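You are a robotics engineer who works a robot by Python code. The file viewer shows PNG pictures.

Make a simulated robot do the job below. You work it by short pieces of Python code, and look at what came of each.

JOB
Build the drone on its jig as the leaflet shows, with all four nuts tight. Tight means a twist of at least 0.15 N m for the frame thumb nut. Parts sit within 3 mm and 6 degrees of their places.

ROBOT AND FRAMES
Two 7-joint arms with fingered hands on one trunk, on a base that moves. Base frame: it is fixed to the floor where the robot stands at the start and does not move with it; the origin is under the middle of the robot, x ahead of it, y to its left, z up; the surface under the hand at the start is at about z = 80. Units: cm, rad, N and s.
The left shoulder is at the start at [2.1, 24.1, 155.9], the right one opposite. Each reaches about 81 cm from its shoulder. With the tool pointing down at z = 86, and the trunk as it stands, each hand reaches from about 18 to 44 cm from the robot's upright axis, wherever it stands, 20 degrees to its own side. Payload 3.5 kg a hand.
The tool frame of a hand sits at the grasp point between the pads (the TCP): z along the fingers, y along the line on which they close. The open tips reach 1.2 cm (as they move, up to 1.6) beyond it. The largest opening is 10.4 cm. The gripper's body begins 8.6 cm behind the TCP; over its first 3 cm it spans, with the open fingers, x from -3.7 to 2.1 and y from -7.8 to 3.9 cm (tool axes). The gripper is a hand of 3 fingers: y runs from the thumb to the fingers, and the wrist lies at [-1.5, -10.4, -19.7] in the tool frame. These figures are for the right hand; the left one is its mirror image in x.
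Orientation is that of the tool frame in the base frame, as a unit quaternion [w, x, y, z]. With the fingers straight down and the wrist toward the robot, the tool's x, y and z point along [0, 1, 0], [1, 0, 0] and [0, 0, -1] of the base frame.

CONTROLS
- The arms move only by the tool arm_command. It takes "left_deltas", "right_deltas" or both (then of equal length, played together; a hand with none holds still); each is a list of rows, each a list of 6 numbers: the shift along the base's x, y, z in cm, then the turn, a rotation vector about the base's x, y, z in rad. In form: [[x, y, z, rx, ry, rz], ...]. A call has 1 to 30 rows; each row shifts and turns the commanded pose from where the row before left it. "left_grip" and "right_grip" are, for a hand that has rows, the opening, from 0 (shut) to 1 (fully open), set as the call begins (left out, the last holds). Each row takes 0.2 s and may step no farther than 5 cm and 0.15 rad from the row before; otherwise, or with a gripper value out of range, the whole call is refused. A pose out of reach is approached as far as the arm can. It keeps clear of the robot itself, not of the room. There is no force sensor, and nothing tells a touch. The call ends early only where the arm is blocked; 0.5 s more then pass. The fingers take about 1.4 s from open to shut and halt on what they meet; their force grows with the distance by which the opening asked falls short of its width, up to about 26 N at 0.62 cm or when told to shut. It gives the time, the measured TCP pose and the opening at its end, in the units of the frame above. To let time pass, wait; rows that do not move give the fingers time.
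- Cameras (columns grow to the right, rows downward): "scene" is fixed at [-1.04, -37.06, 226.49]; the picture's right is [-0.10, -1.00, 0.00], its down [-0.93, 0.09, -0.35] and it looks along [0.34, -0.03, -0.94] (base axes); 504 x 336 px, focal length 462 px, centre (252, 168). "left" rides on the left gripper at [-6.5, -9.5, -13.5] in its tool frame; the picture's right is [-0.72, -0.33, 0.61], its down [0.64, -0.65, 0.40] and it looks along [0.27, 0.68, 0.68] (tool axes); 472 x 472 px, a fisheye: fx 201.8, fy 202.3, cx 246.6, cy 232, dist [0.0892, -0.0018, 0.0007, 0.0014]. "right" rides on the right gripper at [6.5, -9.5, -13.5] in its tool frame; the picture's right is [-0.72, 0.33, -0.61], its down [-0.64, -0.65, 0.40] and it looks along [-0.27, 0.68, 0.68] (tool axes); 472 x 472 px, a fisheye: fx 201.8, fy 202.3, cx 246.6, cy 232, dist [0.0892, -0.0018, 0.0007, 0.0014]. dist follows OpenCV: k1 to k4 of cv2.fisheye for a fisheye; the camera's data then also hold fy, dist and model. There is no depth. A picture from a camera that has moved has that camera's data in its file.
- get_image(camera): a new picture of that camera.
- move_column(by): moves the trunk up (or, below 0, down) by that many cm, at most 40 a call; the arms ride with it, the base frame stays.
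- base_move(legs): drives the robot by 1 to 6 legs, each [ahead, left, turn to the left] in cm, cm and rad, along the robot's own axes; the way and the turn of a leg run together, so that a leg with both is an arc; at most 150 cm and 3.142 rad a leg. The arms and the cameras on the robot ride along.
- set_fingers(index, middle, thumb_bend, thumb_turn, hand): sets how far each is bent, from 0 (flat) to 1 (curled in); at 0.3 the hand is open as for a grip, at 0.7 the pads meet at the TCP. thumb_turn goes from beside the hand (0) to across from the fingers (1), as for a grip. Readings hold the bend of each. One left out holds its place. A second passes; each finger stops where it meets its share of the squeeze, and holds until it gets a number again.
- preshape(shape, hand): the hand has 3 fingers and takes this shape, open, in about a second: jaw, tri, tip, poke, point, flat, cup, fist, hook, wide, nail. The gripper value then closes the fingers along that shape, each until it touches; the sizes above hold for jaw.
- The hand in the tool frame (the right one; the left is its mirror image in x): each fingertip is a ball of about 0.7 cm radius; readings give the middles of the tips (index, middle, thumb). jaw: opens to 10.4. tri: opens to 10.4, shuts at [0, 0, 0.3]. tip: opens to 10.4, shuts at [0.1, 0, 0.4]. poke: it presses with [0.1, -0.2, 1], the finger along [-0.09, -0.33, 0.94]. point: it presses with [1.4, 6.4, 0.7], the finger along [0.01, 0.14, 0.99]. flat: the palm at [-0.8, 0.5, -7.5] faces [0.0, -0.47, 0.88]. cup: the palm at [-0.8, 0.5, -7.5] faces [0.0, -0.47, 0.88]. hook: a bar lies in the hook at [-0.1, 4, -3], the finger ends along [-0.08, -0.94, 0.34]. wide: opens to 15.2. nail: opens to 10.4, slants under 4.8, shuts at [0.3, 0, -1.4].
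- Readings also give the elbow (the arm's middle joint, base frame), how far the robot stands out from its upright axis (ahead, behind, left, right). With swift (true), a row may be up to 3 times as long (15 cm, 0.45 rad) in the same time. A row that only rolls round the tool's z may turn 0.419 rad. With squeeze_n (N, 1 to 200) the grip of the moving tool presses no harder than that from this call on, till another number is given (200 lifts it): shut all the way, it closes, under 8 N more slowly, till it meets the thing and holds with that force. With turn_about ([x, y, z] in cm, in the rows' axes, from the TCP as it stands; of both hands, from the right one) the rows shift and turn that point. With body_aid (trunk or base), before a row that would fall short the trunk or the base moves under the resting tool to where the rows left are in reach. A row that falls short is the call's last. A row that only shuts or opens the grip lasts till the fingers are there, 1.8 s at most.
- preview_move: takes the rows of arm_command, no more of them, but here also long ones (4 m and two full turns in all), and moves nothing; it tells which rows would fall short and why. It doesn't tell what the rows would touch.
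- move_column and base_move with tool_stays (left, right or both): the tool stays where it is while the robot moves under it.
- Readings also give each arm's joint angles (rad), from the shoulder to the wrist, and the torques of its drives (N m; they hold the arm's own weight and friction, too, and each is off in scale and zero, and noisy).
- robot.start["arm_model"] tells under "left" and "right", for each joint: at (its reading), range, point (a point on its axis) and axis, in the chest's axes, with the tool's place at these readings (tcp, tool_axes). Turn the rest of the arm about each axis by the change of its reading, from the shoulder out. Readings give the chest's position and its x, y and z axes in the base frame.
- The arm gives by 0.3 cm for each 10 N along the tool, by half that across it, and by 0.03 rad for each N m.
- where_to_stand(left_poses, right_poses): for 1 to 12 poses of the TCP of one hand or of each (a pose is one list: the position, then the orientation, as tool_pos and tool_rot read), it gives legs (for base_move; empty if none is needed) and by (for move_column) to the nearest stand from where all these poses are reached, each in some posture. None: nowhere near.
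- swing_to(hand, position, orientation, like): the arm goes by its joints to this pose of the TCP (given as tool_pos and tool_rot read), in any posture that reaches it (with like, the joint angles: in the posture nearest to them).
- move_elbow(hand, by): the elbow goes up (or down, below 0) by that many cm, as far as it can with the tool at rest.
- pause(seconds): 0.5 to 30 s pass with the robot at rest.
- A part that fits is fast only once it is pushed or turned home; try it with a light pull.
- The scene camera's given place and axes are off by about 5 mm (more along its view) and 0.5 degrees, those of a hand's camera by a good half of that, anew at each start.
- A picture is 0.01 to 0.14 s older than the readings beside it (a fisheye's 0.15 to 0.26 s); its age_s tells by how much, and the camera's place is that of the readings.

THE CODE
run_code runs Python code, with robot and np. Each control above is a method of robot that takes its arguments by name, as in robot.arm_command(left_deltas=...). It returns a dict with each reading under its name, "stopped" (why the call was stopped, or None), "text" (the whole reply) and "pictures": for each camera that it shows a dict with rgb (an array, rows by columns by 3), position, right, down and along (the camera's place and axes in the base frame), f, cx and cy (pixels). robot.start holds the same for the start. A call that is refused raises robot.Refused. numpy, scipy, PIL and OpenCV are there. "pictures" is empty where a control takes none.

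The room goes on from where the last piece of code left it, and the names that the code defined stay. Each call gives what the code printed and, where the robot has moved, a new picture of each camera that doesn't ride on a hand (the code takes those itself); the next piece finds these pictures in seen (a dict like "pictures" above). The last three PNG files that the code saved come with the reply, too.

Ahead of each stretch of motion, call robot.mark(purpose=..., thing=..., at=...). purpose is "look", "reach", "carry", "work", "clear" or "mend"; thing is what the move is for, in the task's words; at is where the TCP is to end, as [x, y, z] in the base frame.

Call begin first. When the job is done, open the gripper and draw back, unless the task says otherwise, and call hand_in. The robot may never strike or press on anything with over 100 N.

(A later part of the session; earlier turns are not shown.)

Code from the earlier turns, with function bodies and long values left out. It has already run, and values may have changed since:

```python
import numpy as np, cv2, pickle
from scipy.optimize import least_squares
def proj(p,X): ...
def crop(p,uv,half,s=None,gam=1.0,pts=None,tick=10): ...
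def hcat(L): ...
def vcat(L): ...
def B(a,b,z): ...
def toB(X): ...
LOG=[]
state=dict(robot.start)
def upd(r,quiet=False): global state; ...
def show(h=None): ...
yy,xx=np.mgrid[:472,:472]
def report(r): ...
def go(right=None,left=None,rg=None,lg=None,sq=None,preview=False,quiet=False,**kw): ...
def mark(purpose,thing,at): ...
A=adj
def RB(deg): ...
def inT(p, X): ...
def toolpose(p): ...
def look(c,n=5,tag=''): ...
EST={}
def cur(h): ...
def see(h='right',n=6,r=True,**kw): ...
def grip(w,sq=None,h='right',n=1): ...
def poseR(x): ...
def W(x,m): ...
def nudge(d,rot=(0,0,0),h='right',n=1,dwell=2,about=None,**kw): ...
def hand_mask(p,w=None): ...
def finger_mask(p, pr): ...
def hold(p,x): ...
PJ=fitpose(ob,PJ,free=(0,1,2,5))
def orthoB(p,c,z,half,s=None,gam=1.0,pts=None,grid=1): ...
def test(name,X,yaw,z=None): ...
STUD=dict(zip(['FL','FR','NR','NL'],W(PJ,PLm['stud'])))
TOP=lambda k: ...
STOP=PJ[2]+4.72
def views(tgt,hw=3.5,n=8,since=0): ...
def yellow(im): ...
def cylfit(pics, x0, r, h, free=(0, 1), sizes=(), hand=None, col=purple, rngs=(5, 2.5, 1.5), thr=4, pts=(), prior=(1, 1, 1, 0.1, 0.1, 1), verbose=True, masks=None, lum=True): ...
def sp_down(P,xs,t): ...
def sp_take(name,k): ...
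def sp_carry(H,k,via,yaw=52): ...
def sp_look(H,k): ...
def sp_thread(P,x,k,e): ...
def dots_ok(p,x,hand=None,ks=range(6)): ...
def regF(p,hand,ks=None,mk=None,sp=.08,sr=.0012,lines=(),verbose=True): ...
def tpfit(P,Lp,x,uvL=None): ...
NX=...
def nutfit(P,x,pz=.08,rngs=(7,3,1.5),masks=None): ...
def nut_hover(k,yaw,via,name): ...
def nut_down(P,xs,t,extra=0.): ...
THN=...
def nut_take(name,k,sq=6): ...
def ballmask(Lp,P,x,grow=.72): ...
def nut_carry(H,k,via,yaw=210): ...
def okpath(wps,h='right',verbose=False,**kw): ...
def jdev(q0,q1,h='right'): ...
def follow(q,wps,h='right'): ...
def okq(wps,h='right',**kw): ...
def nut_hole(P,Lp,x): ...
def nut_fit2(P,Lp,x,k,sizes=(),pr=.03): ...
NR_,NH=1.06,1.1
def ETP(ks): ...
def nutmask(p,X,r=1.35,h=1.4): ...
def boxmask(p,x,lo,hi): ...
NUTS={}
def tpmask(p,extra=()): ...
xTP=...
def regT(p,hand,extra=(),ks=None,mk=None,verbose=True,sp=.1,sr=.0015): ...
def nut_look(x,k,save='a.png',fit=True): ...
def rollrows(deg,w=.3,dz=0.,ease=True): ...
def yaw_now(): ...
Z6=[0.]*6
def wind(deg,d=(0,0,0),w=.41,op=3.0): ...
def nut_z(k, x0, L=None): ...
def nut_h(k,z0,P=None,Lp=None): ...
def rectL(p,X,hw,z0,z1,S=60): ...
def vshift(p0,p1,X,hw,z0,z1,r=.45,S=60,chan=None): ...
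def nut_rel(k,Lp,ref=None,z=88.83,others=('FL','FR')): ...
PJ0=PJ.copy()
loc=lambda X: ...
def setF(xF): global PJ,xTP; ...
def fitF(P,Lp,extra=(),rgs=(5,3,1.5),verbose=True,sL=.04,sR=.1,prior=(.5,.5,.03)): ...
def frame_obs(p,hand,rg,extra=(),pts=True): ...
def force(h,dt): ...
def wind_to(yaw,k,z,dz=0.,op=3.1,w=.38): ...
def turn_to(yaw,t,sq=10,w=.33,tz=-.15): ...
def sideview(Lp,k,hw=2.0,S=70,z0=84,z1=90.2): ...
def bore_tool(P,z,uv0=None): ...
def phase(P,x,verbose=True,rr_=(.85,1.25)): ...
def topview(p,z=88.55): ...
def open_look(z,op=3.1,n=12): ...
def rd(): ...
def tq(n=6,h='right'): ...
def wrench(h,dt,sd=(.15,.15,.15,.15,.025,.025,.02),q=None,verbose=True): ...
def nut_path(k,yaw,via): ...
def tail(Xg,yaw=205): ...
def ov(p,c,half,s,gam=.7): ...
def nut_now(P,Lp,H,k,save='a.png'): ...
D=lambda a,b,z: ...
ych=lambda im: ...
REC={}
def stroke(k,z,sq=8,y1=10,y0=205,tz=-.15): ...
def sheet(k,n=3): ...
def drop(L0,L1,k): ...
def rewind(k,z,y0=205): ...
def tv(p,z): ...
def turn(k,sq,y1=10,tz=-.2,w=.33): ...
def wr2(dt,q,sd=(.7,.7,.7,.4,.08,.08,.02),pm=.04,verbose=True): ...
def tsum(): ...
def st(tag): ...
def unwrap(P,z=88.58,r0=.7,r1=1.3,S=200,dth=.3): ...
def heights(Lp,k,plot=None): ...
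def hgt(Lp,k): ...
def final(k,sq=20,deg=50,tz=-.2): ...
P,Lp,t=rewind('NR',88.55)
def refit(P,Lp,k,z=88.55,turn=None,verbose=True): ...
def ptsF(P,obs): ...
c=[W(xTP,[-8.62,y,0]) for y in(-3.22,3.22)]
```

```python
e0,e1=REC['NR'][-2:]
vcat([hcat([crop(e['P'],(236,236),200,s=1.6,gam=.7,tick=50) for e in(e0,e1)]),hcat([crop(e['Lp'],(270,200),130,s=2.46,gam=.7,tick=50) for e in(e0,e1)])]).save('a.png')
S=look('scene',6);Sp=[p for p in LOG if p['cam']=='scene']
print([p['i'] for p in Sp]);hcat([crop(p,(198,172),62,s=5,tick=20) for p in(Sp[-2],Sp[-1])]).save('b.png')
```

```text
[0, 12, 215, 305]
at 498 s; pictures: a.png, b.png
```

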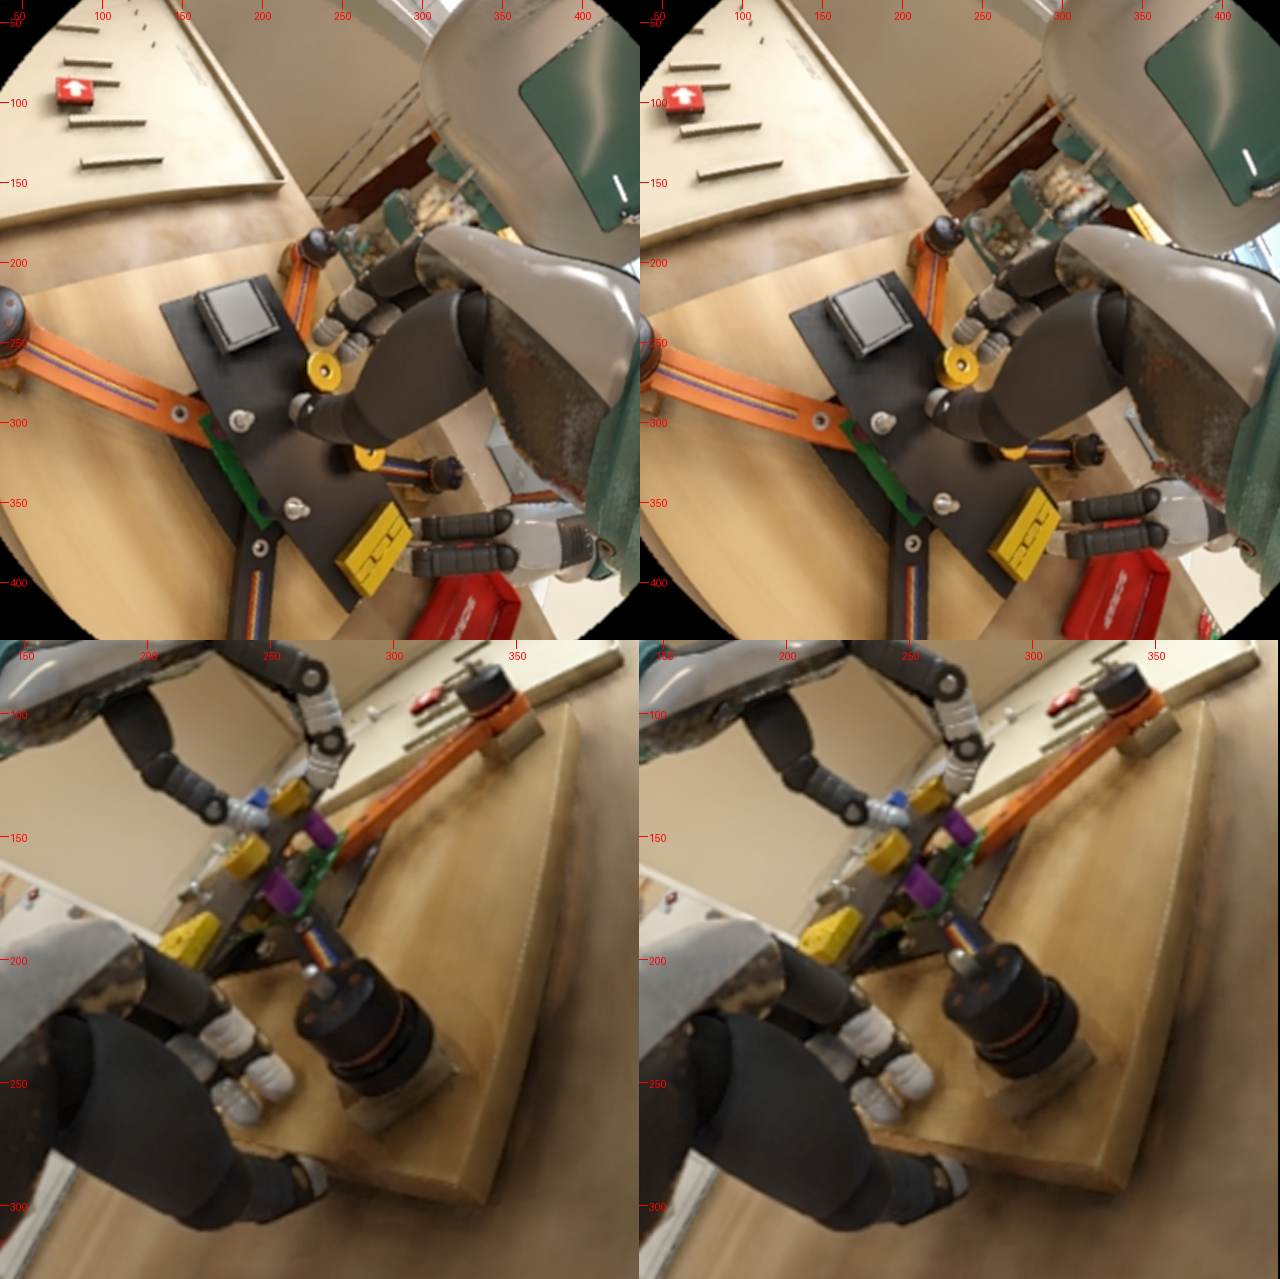

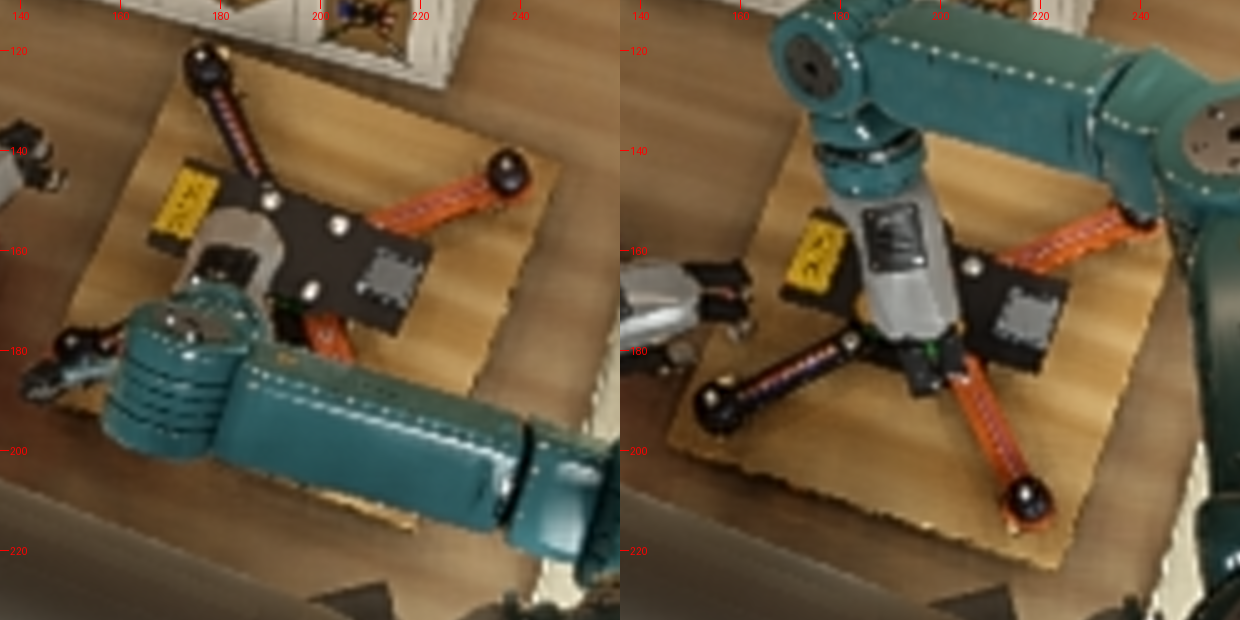

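```python
upd(robot.pause(seconds=.5));P=see(r=False,n=12);Lp=see('left',r=False)
refit(P,Lp,'NR',turn=-4.2);print({k:toB(v).round(2) for k,v in STUD.items()},state['right_joint torques'])
t=bore_tool(P,88.55)[0];REC['NR'].append(dict(P=P,Lp=Lp,t=t));print(t,hgt(Lp,'NR'),hgt(Lp,'NL'))
def relphase(P,k,z=88.55,guess=(0,)):
    keep=PJ.copy();Q=dict(P);best=None
    for g in guess:
        Q.pop('dn0',None);Q['dn']=np.zeros(6);x=keep.copy();x[5]+=np.radians(g);setF(x);xb=bore_tool(Q,z)[1];x[:2]+=xb[:2]-STUD[k][:2];setF(x)
        e=dict(EST);fitF(Q,None,rgs=(5,3,1.5),prior=(.2,.2,.1),sR=.03,verbose=False);EST.update(e);n=0 if fitF.O[0][0] is None else len(fitF.O[0][0][0])
        if best is None or n>best[0]:best=(n,np.degrees(PJ[5]-PJ0[5]))
    setF(keep);Q['dn']=np.zeros(6);ph,amp=phase(Q,bore_tool(Q,z)[1],False);return round((ph-best[1])%30,1),round(amp,4),round(best[1],1),best[0]
for e in REC['NR']:print(relphase(e['P'],'NR',guess=(0,3,6)))
hcat([ov(P,(225,265),110,3.0),ov(Lp,(250,160),110,3.0)]).save('a.png')
```

```text
frame [ 0.56 -0.48] turn -2.8 n [(81, 1), (29, 0)] med 0.33 float [array([ 0.03, -0.03, -0.17]), array([-0.  ,  0.  , -0.02])]
{'FL': array([59.24, -1.7 , 83.56]), 'FR': array([58.99, -6.49, 83.56]), 'NR': array([54.2 , -6.25, 83.56]), 'NL': array([54.44, -1.45, 83.56])} [15.7, -0.48, 6.02, 0.51, 0.39, 0.05, -0.15]
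[ 0.651  0.084 -0.393] (np.float64(2.713), np.float64(2.697)) (np.float64(2.718), np.float64(2.702))
(np.float64(18.7), np.float64(0.0027), np.float64(-1.8), 78)
(np.float64(27.1), np.float64(0.0033), np.float64(0.9), 78)
(np.float64(24.6), np.float64(0.0011), np.float64(-0.4), 78)
(np.float64(22.5), np.float64(0.003), np.float64(2.7), 81)
(np.float64(6.4), np.float64(0.003), np.float64(0.3), 82)
(np.float64(21.5), np.float64(0.0027), np.float64(-1.7), 79)
(np.float64(27.6), np.float64(0.0053), np.float64(-2.7), 81)
(np.float64(24.0), np.float64(0.0057), np.float64(-3.1), 78)
(np.float64(13.2), np.float64(0.0037), np.float64(-3.1), 81)
(np.float64(26.1), np.float64(0.0051), np.float64(3.4), 80)
(np.float64(25.6), np.float64(0.0056), np.float64(-2.8), 77)
at 498 s; pictures: scene, a.png
```

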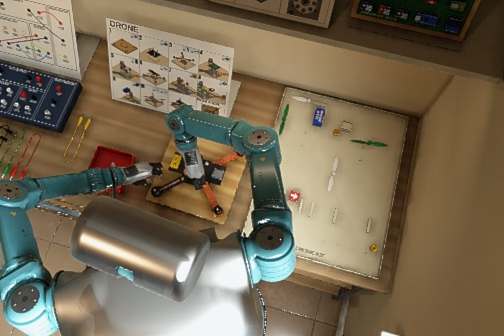

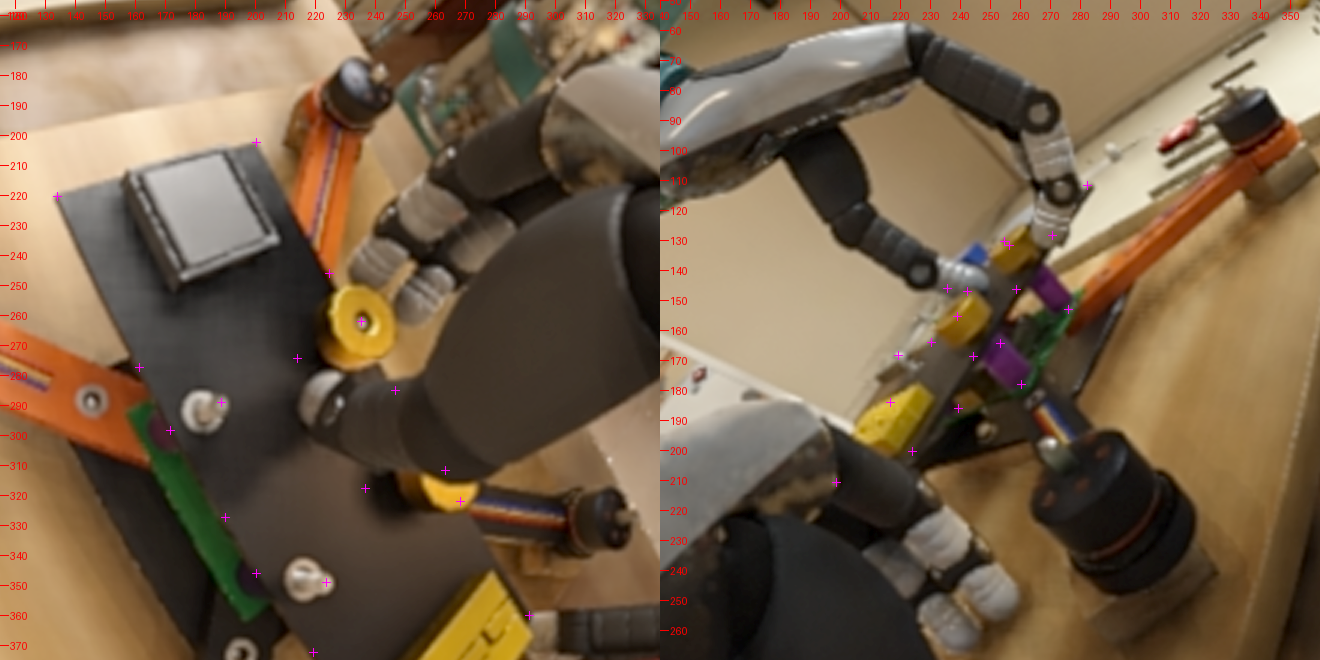

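```python
def aim(k,yaw,z=88.55,tz=-.2,op=3.1,P=None,w=.36):
    # wind the open hand to yaw, centring it on the nut on the way; fresh pictures at rest
    X,R=cur('right');rows=[Z6]
    if P is not None:
        t=bore_tool(P,z)[0];d=toolpose(P)[1]@(t-[0,.03,tz])
        if np.linalg.norm(d)>.12:rows=[[*map(float,d*.95),0.,0.,0.]]
    rows=([Z6] if state['right_width']<2.4 else [])+rows+(rollrows(yaw-yaw_now(),w) if abs(yaw-yaw_now())>3 else [])+[Z6]*2
    if 'every row' not in robot.preview_move(right_deltas=rows)['text']:print('not in reach');return None
    r=upd(robot.arm_command(right_deltas=rows,right_grip=op/10.4));report(r)
    P=see(r=False,n=10);Lp=see('left',r=False);refit(P,Lp,k,z);t,x,n=bore_tool(P,z)
    ph,amp=phase(P,x,False);rel=(ph-np.degrees(PJ[5]-PJ0[5]))%30
    REC.setdefault(k,[]).append(dict(P=P,Lp=Lp,t=t,rel=rel));print(len(REC[k]),'t',t.round(2),n,'rel phase %.1f %.4f'%(rel,amp),'h',[float(v) for v in hgt(Lp,k)],'tcp',toB(state['right_tool_pos']).round(2));return P,Lp,t
mark('work','second frame thumb nut',np.r_[STUD['NR'][:2],88.5])
P,Lp,t=aim('NR',70,P=P)
hcat([tv(P,88.55),crop(A(P),(236,268),28,gam=.7,s=5,tick=100),sideview(Lp,'NR',hw=3,S=70,z0=86,z1=90)]).save('a.png')
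```

```text
frame [ 0.59 -0.55] turn -3.1 n [(30, 1), (37, 1)] med 0.17 float [array([ 0.12,  0.05, -0.15]), array([-0.02, -0.  , -0.05])]
12 t [ 0.16 -0.1  -0.3 ] 31 rel phase 24.5 0.0034 h [2.571, 2.526] tcp [54.35 -6.23 88.39]
at 501 s; pictures: scene, a.png
```

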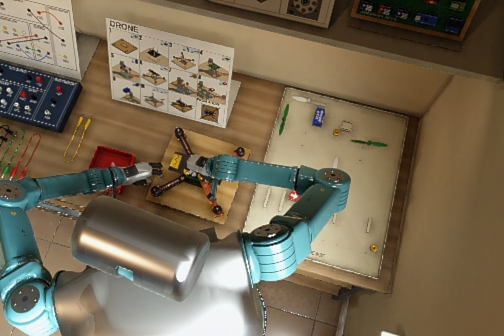

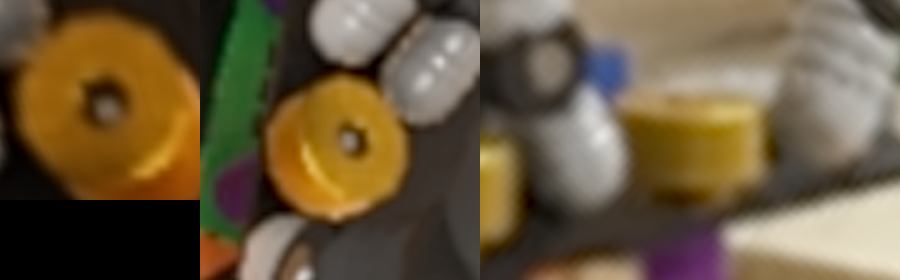

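```python
ims=[]
def prove(k,sq,y1,tz=-.2,w=.2):
    e=REC[k][-1];ok=turn_to(y1,e['t'],sq,w=w,tz=tz);st('loaded')
    tl=np.array(state['right_joint torques']);ql=list(state['right_joint angles']);e.update(tq=tl,q=ql,tips=state['right_fingertips'])
    o=aim(k,yaw_now());print('against open:',end=' ');wr2(tl-np.array(state['right_joint torques']),ql);print(state['right_joint torques']);return o
P,Lp,t=prove('NR',13,17,tz=-.25)
print('against free strokes:',end=' ');wr2(REC['NR'][-2]['tq']-np.mean([e['tq'] for e in REC['NR'][:5]],0),REC['NR'][-2]['q'])
hcat(ims+[tv(P,88.55),crop(A(P),(236,268),28,gam=.7,s=5,tick=100),sideview(Lp,'NR',hw=3,S=70,z0=86,z1=90)]).save('a.png')
```

```text
loaded 0.64 0.0 [[0.84, 0.64, 0.43], [-0.85, 0.61, 0.38], [-0.63, -0.02, -0.09]] [6.01, -5.61, -0.48, 4.67, 1.82, 2.21, 0.26] [55.06 -6.7  88.51] 503.8
frame [ 0.2 -0.5] turn -5.4 n [(43, 0), (29, 1)] med 0.15 float [array([ 0.1 ,  0.05, -0.14]), array([-0.02, -0.  , -0.03])]
13 t [ 0.28 -0.46 -0.4 ] 39 rel phase 15.6 0.0019 h [2.681, 2.637] tcp [54.28 -6.33 88.38]
against open: F [-9.4  9.4 -6.3] M [-0.002 -0.006  0.036] sdMz 0.038 res [-0.23 -1.04 -0.94 -0.11 -0.04 -0.02 -0.  ]
[10.02, 1.59, 4.69, 3.04, -0.64, 0.21, 0.01]
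against free strokes: F [-11.5  11.7  -8. ] M [ 0.01  -0.002  0.143] sdMz 0.038 res [-0.54  0.46 -1.19  0.19 -0.04  0.01  0.  ]
at 506 s; pictures: scene, a.png
```

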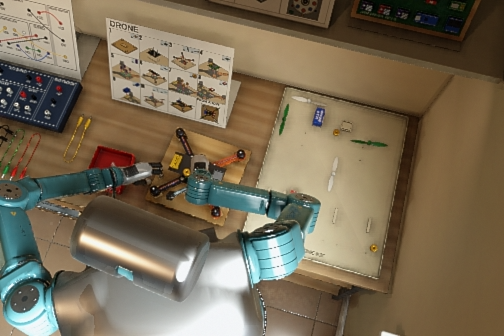

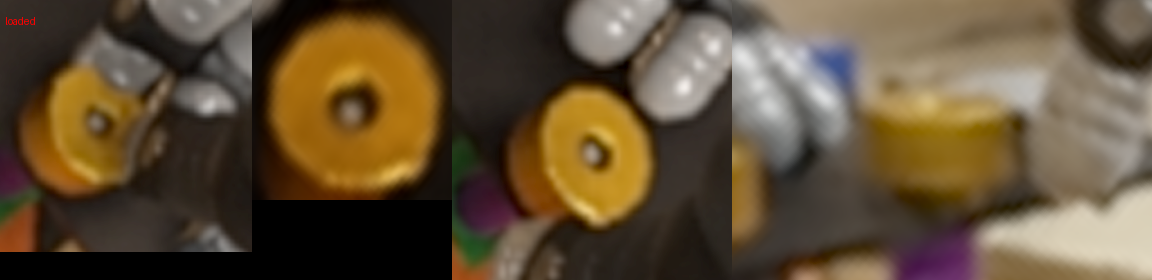

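```python
NUTS['NR']=np.r_[STUD['NR'][:2],88.55]
X,R=cur('right')
for yaw in(-15,-5,5,15):
    via=[(X+[0,0,3.6],R),(X+B(2,-9,4.5),RB(20)),(B(56,-36,91),RB(15))]
    wp,G=nut_path('N4',yaw,via);print(yaw,okq(wp+[(G,RB(yaw)),(G+[0,0,1.6],RB(yaw))],v=4.5,w=.14,blend=2.5));test('N4',G,yaw)
ids=views(NX['N4'][:3],hw=2,n=5);hcat([orthoB(LOG[i],(47.6,-64.25),81.8,4,s=50) for i in ids[:3]]).save('a.png')
```

```text
-15 True
N4 -15 err 0.0 [-0.2  1.6 -1.5  1.8  2.3  0.9  0.1] [ 44. -61. 128.]
-5 True
N4 -5 err 0.0 [-0.2  1.6 -1.6  1.7  2.1  0.9  0.1] [ 44. -61. 128.]
5 True
N4 5 err 0.0 [-0.2  1.6 -1.6  1.6  1.9  0.9  0.1] [ 43. -61. 128.]
15 True
N4 15 err 0.0 [-0.4  0.1  1.4  1.5  1.1 -1.3 -1.2] [ 22. -46. 103.]
(np.float64(19.7), 166, 'r', [45.0, -50.0, 95.0])
(np.float64(20.6), 167, 'r', [45.0, -50.0, 96.0])
(np.float64(21.1), 164, 'r', [45.0, -50.0, 97.0])
(np.float64(24.0), 178, 'r', [32.0, -51.0, 94.0])
(np.float64(24.9), 179, 'r', [32.0, -51.0, 96.0])
at 506 s; pictures: scene, a.png
```

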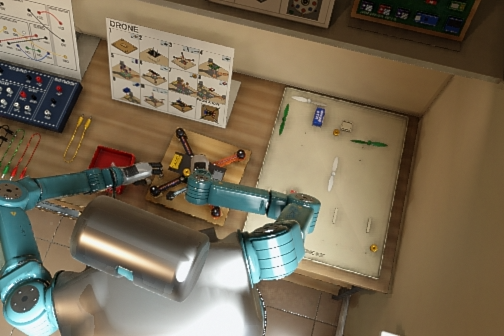

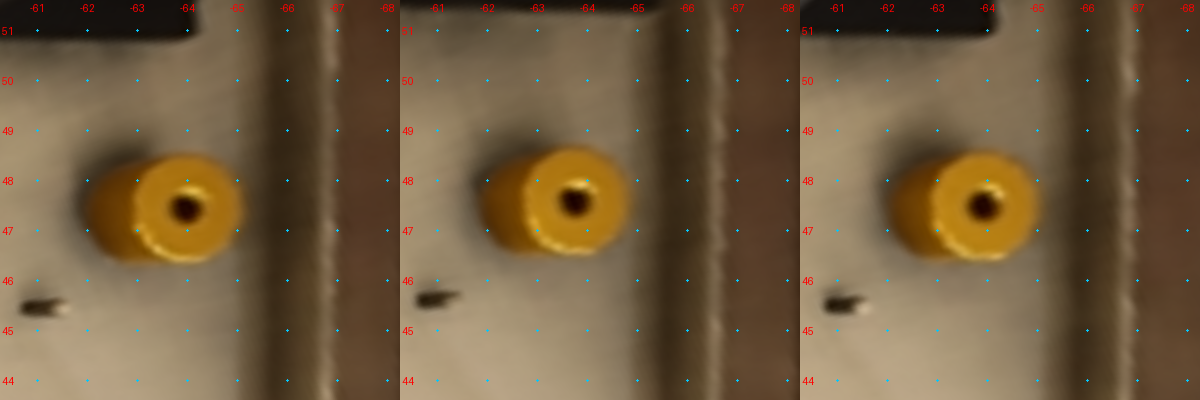

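```python
NX['N4'][:3]=B(47.5,-63.9,81.8);yaw=0
via=[(X+[0,0,3.6],R),(X+B(2,-9,4.5),RB(17)),(B(56,-36,91),RB(12))]
wp,G=nut_path('N4',yaw,via)
if okpath(wp+[(G,RB(yaw))],v=4.5,w=.14,blend=2.5):
    P,xs,t=nut_hover('N4',yaw,via,'third frame thumb nut')
    hcat([orthoB(P,toB(xs[:3])[:2],81.8,4,s=80,pts=[xs[:3]]),crop(A(P),(235,265),70,gam=.8,s=4.5)]).save('a.png')
```

```text
right B [ 47.203 -64.005  83.89 ] rot/down [ 0.1 -0.1  0.1] w 3.2 elbow [ 13.7 -52.7 112.7] q [-0.925, 0.22, 0.979, 1.744, 1.281, -0.73, -0.62]
t 511.6 chest [ 16.4 -13.8 130.2] [8.36, -19.46, 0.132]
reg 313 4 med 0.25 [-0.171 -0.156 -0.094] [-0.049  0.03   0.066]
B [ 47.682 -64.007  81.702] lean [0. 0.] r 1.060 h 1.10 n [51] med 0.17
in tool [0.171 0.597 2.1  ] [ 2.26  2.28 -2.48]
at 512 s; pictures: scene, a.png
```

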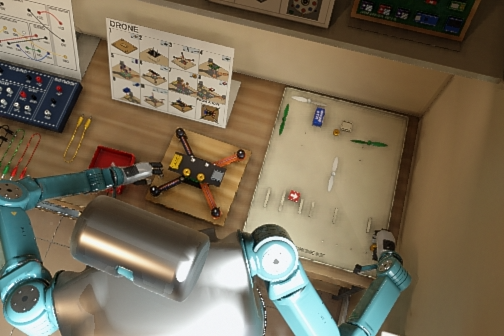

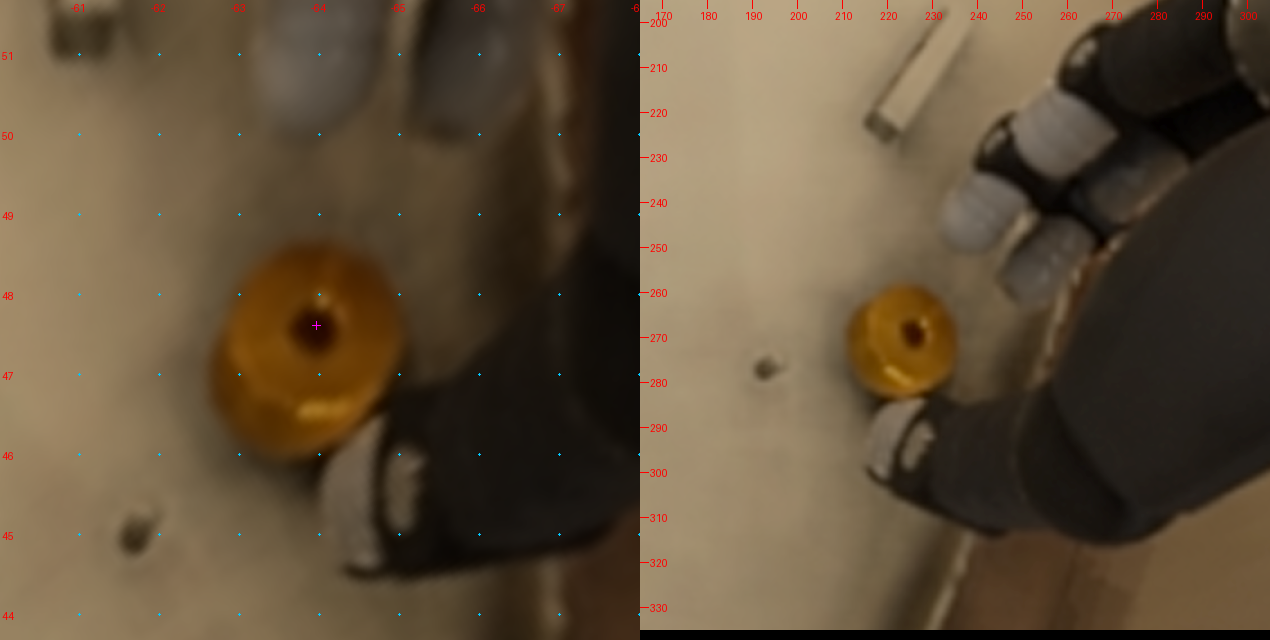

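```python
NT=np.array([0,.08,.03]);xs[:3]=bore_tool(P,81.78)[1][:3];t=inT(P,xs[:3]);print(t)
P,xs,t=nut_down(P,xs,t);tb=bore_tool(P,81.78)[0];print(tb)
X,R=cur('right');Xg=np.r_[STUD['FR'][:2],STOP+1.85]
via=[(X+[0,0,1.6],R),(X+B(1.5,3,6),RB(0)),(B(57,-33,93),RB(20))]
ok=okpath(via+tail(Xg),v=4.5,w=.145,blend=2.5,verbose=True)
if ok and np.linalg.norm(tb[:2])<.35:
    grip(0,6,n=4);mark('carry','third frame thumb nut onto its stud',TOP('FR')+[0,0,1.1]);nudge([0,0,1.6],n=2)
    P=see(r=False);X,R=toolpose(P);t,x,n=bore_tool(P,X[2]-tb[2]);H=hold(P,x);print(H[0],n,tsum())
crop(A(P),(235,268),50,gam=.8,s=7).save('a.png')
```

```text
[0.222 0.484 2.022]
reg 314 3 med 0.15 [-0.171 -0.123 -0.06 ] [ 0.006 -0.002  0.077]
B [ 47.678 -64.045  81.769] lean [0. 0.] r 1.060 h 1.10 n [38] med 0.18
in tool [-0.085  0.128  0.133] [ 2.26  2.28 -2.48]
right B [ 47.645 -63.846  81.98 ] rot/down [ 0.1 -0.1  0.1] w 3.2 elbow [ 14.4 -52.7 111.6] q [-0.881, 0.229, 0.944, 1.682, 1.274, -0.702, -0.653]
t 512.7 chest [ 16.4 -13.8 130.2] [8.36, -19.46, 0.132]
[-0.066  0.077  0.122]
17 ['every row is in reach']
width 1.51 [[0.89, 1.4, 0.39], [-0.85, 1.28, 0.44], [-0.07, -1.59, 0.32]] [0.65, 0.65, 0.64, 1.0] t 514.7
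[ 0.125 -0.036  0.122] 11 2.93
at 516 s; pictures: scene, a.png
```

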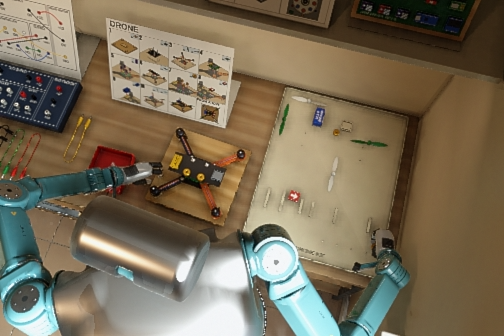

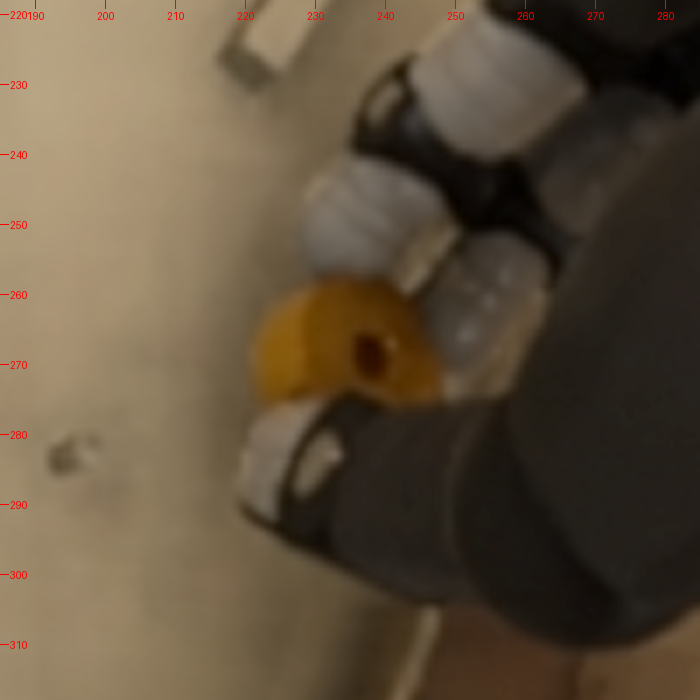

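```python
Rg=RB(205);Xg=np.r_[STUD['FR'][:2],STOP+1.4+.55]-Rg@H[0]+D(-.1,.2,0)
via=[(X+B(1.5,3,4.5),RB(0)),(B(57,-33,93),RB(20))]
if okpath(via+tail(Xg),v=4.5,w=.145,blend=2.5):
    go(right=via+tail(Xg),v=4.5,w=.145,blend=2.5,dwell=3)
    P=see(r=False);Lp=see('left',r=False);fitF(P,Lp)
    print(bore_tool(P,toolpose(P)[0][2]-H[0][2])[0]);x=nut_now(P,Lp,H,'FR');print(toB(toolpose(P)[0]+toolpose(P)[1]@H[0]-TOP('FR')))
    hcat([ov(P,(235,265),110,3.0),ov(Lp,(250,160),60,5.5)]).save('b.png')
```

```text
right B [58.405 -6.491 90.59 ] rot/down [   0.5    0.2 -155.4] w 1.45 elbow [ 55.5 -25.7 116.3] q [1.138, 0.255, -1.332, 1.002, 1.571, -1.847, -2.321]
t 523.7 chest [ 16.5 -13.8 130.2] [8.36, -19.46, 0.132]
frame [ 0.27 -0.48] turn -5.4 n [(78, 1), (32, 1)] med 0.28 float [array([-0.06, -0.02, -0.04]), array([0.01, 0.  , 0.01])]
[ 0.147 -0.072  0.122]
B [58.291 -6.501 90.188] lean [0. 0.] r 1.060 h 1.10 n [20] med 0.24
top [-0.3   0.09  1.91] in tool [0.067 0.048 0.299]
[-0.2    0.074  2.083]
at 524 s; pictures: scene, a.png, b.png
```

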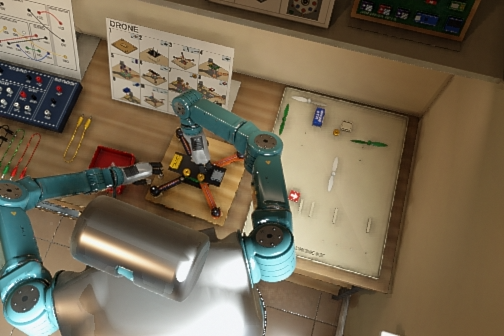

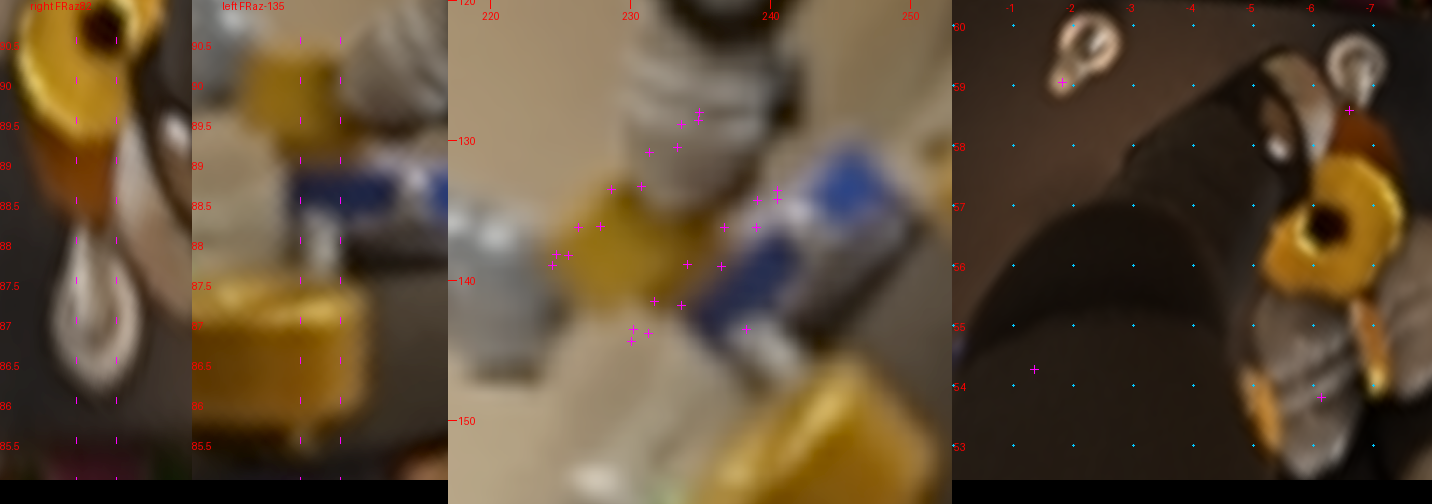

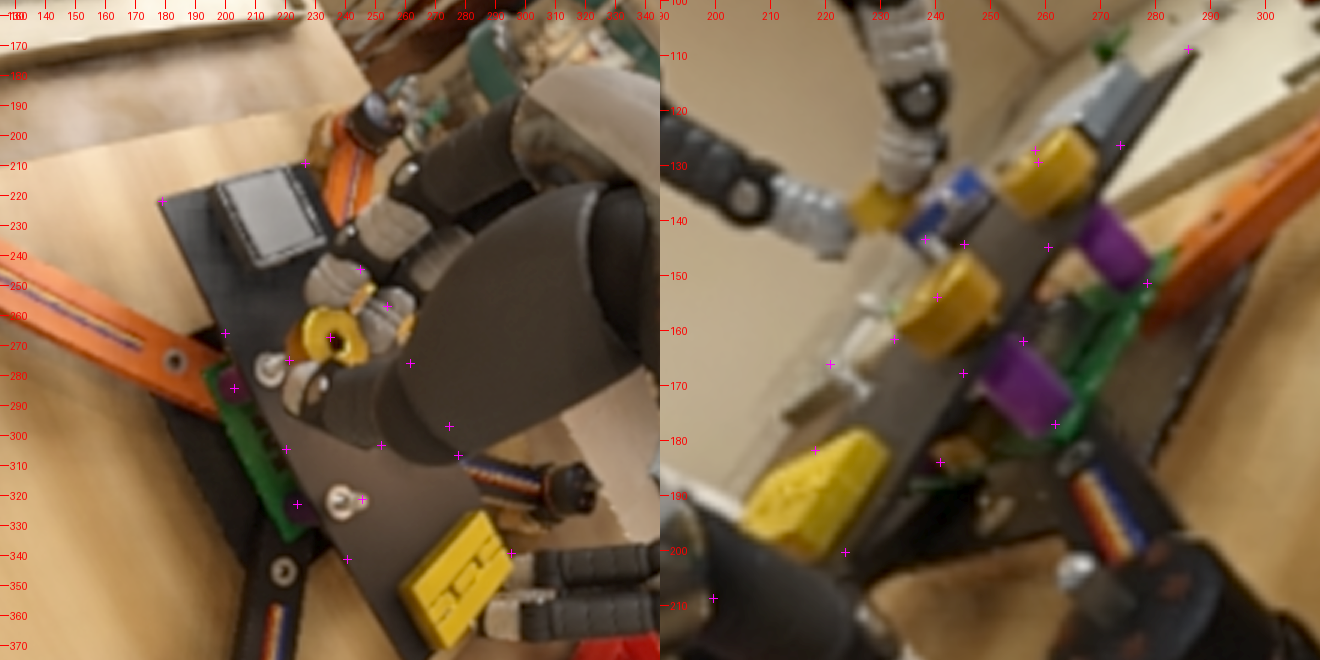

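```python
def chk(k):
    global P,Lp,x
    P=see(r=False);Lp=see('left',r=False);fitF(P,Lp);x=nut_now(P,Lp,H,k)
    print('by hold',toB(toolpose(P)[0]+toolpose(P)[1]@H[0]-TOP(k)).round(2),'bore in tool',bore_tool(P,toolpose(P)[0][2]-H[0][2])[0],tsum(),state['right_joint torques'],toB(state['right_tool_pos']).round(2))
nudge(D(.22,-.1,-.35),n=1,dwell=3);chk('FR')
```

```text
frame [ 0.27 -0.5 ] turn -5.4 n [(71, 0), (35, 1)] med 0.26 float [array([-0.  ,  0.01, -0.08]), array([ 0.  , -0.  ,  0.01])]
B [58.612 -6.666 90.02 ] lean [0. 0.] r 1.060 h 1.10 n [21] med 0.20
top [ 0.03 -0.05  1.74] in tool [ 0.19  -0.04   0.089]
by hold [-0.    0.01  1.71] bore in tool [ 0.176 -0.015  0.122] 2.9 [18.26, 0.56, 5.77, 1.46, 0.33, -0.6, 0.03] [58.49 -6.61 90.23]
at 525 s; pictures: scene, a.png
```

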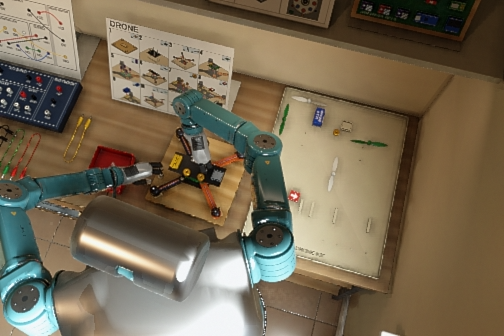

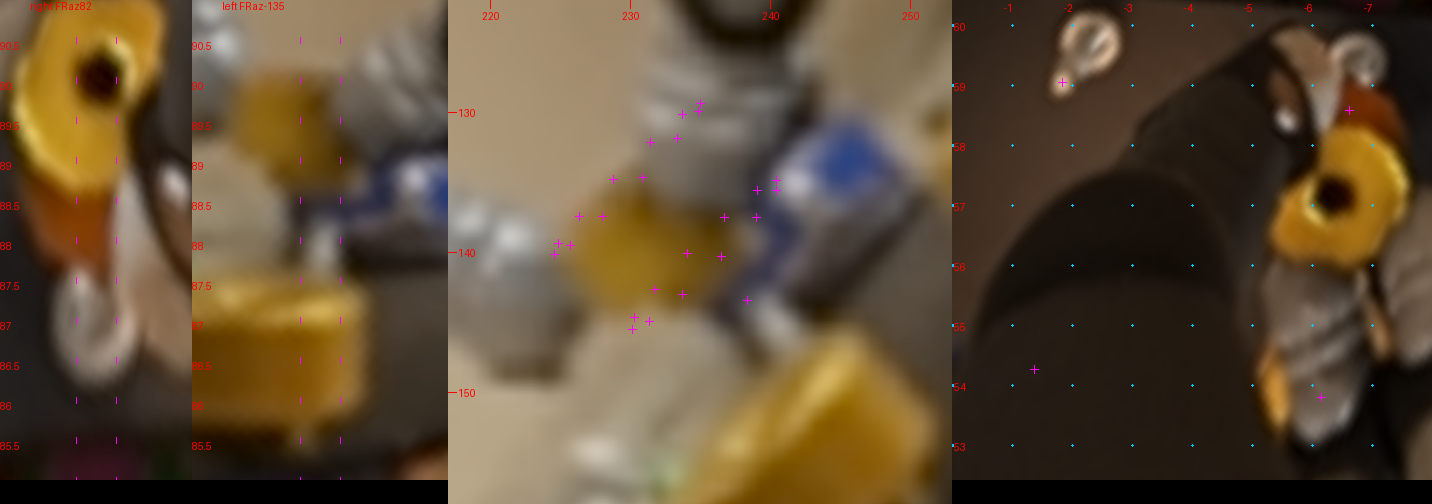

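```python
r=upd(robot.arm_command(right_deltas=[[*D(-.05,-.09,-.2),0,0,0],[0,0,-.25,0,0,0],[0,0,-.3,0,0,0],Z6,Z6]));report(r);chk('FR');tA=np.array(state['right_joint torques'])
```

```text
frame [ 0.27 -0.48] turn -5.3 n [(66, 1), (30, 1)] med 0.24 float [array([-0.03, -0.02, -0.08]), array([0.01, 0.  , 0.01])]
B [58.369 -6.674 89.369] lean [0. 0.] r 1.060 h 1.10 n [17] med 0.31
top [-0.22 -0.09  1.09] in tool [0.102 0.08  0.134]
by hold [-0.11 -0.06  1.1 ] bore in tool [0.108 0.072 0.121] 2.86 [15.52, 0.42, 4.56, 1.25, 0.26, -0.34, 0.01] [58.42 -6.56 89.64]
at 526 s; pictures: scene, a.png
```

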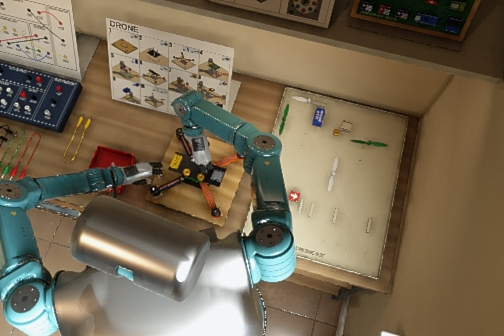

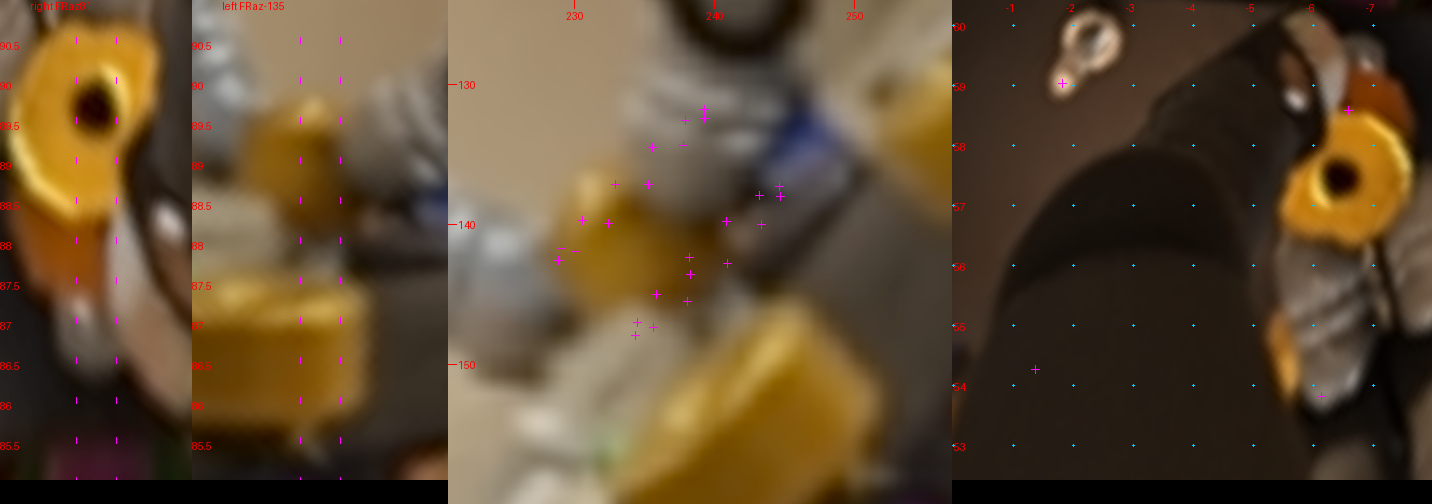

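```python
Pa,La=LOG[-4],LOG[-3];print(Pa['cam'],La['cam'])
ims=[]
for p,l,z in((Pa,La,90.05),(P,Lp,89.66)):
    t,xb,n=bore_tool(p,z);a=A(p);u=proj(a,xb[:3])
    xx=cylfit([p],xb,NR_,NH,free=(0,1,3,4),prior=(.3,.3,.2,.1,.1,1),masks=[THN],rngs=(3,2,1.5),col=yellow,pts=[(p,[0,0,0],u)]*3)
    print('top',toB(xx[:3]-TOP('FR')).round(2),'collar',toB(W(xx,[0,0,-1.4])-TOP('FR')).round(2))
    cp=lambda a:[proj(a,W(xx,[NR_*np.cos(t),NR_*np.sin(t),z])) for z in(0,-NH) for t in np.arange(16)*np.pi/8]
    ims.append(hcat([crop(a,(235,268),20,s=11,gam=.7,pts=cp(a),tick=100),crop(a,(235,268),20,s=11,gam=.7,tick=100),sideview(l,'FR',hw=2.5,S=90,z0=86.5,z1=91.3)]))
vcat(ims).save('a.png')
```

```text
right left
B [58.618 -6.678 90.05 ] lean [  2.4 -10.7] r 1.060 h 1.10 n [41] med 0.24
top [ 0.03 -0.09  1.77] collar [-0.03  0.17  0.39]
Traceback (most recent call last):
  File "code288", line 4, in <module>
    t,xb,n=bore_tool(p,z);a=A(p);u=proj(a,xb[:3])
           ~~~~~~~~~^^^^^
  File "code234", line 8, in bore_tool
    x=edgefit([P],mod,up(Xn),free=(0,1),hand=None,masks=[finger_mask(P,P)&(yellow(P['rgb'].astype(float))<45).astype(np.uint8)],rngs=(2,1.5),chan=(.5,.5,-1),verbose=False,prior=(.2,)*6)
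ValueError: operands could not be broadcast together with shapes (6,) (472,472)
at 526 s; pictures: none, as the robot has not moved
```

```python
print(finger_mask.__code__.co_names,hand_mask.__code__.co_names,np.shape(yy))
print(yy[:2,:3]);xx=np.mgrid[:472,:472][1].astype(yy.dtype)
def leanfit(p,l,k,z):
    t,xb,n=bore_tool(p,z);a=A(p);u=proj(a,xb[:3])
    xl=cylfit([p],xb,NR_,NH,free=(0,1,3,4),prior=(.3,.3,.2,.1,.1,1),masks=[THN],rngs=(3,2,1.5),col=yellow,pts=[(p,[0,0,0],u)]*3)
    print('top',toB(xl[:3]-TOP(k)).round(2),'collar',toB(W(xl,[0,0,-1.4])-TOP(k)).round(2))
    cp=[proj(a,W(xl,[NR_*np.cos(t),NR_*np.sin(t),z])) for z in(0,-NH) for t in np.arange(16)*np.pi/8]
    return hcat([crop(a,(235,268),20,s=11,gam=.7,pts=cp,tick=100),crop(a,(235,268),20,s=11,gam=.7,tick=100),sideview(l,k,hw=2.5,S=90,z0=86.5,z1=91.3)])
vcat([leanfit(Pa,La,'FR',90.05),leanfit(P,Lp,'FR',89.66)]).save('a.png')
```

```text
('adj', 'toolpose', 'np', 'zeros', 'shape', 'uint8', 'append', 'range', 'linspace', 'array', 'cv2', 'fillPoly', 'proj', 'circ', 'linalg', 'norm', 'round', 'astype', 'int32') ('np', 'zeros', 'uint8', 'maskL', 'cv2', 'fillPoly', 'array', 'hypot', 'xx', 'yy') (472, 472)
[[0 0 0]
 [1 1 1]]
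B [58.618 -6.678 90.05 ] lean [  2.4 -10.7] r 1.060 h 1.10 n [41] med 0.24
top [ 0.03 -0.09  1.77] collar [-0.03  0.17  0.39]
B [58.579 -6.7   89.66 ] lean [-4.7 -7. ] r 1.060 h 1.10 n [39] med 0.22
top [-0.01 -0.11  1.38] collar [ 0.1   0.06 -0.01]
at 526 s; pictures: a.png
```

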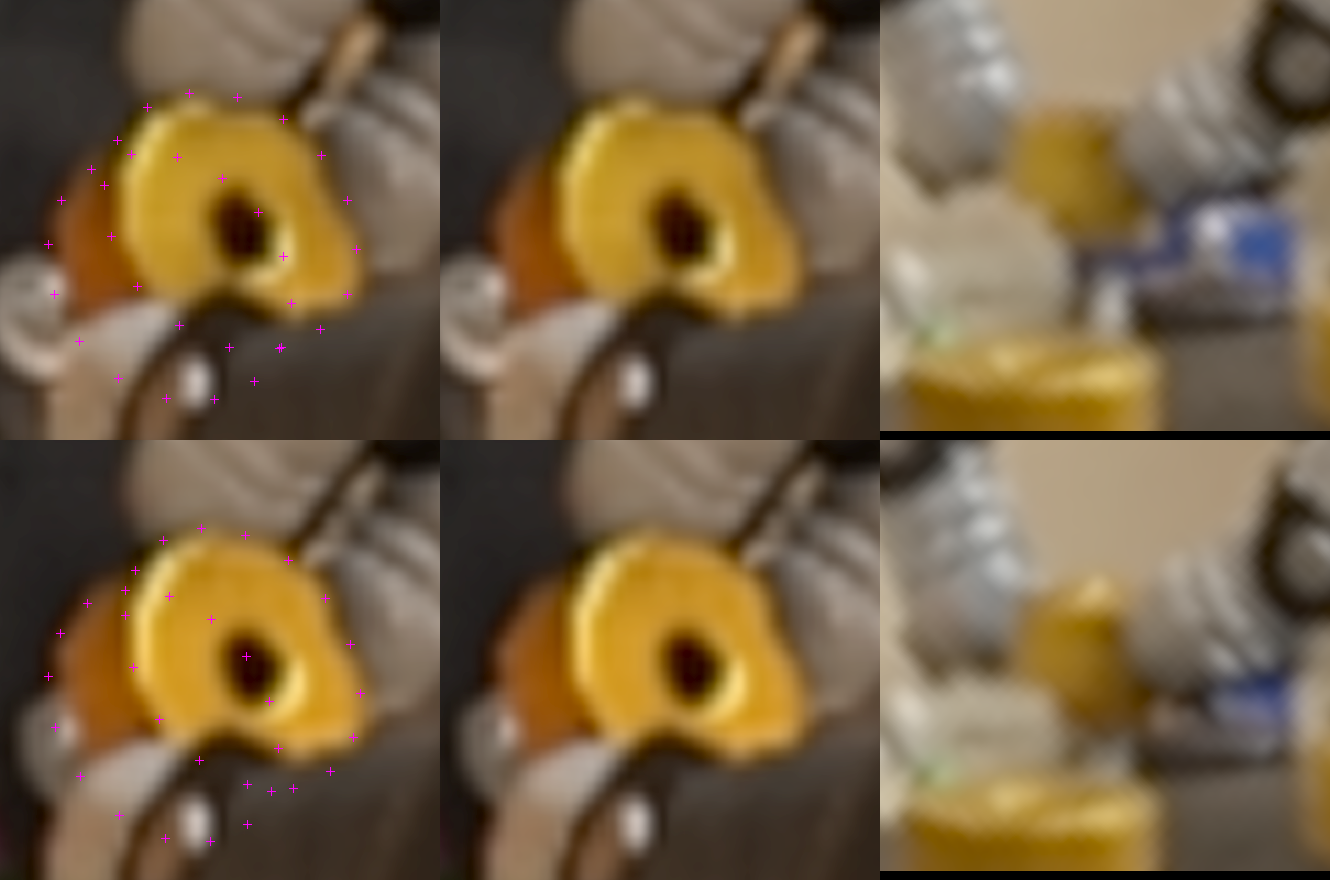

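```python
r=upd(robot.arm_command(right_deltas=[[*D(.08,-.14,0),0,0,0],Z6,[0,0,-.1,0,0,0],Z6,Z6]));report(r);chk('FR');leanfit(P,Lp,'FR',89.4).save('b.png')
```

```text
frame [ 0.39 -0.5 ] turn -5.3 n [(65, 1), (35, 1)] med 0.25 float [array([ 0.02,  0.06, -0.15]), array([-0.  , -0.01,  0.  ])]
B [58.793 -6.795 89.38 ] lean [0. 0.] r 1.060 h 1.10 n [19] med 0.19
top [ 0.08 -0.19  1.1 ] in tool [ 0.255 -0.163 -0.087]
by hold [-0.08 -0.13  0.89] bore in tool [ 0.162 -0.016  0.122] 2.94 [17.55, 0.91, 5.67, 1.2, 0.35, -0.77, 0.09] [58.59 -6.81 89.51]
B [58.771 -6.802 89.4  ] lean [  0.2 -10.7] r 1.060 h 1.10 n [43] med 0.25
top [ 0.06 -0.2   1.12] collar [ 0.06  0.06 -0.26]
at 527 s; pictures: scene, a.png, b.png
```

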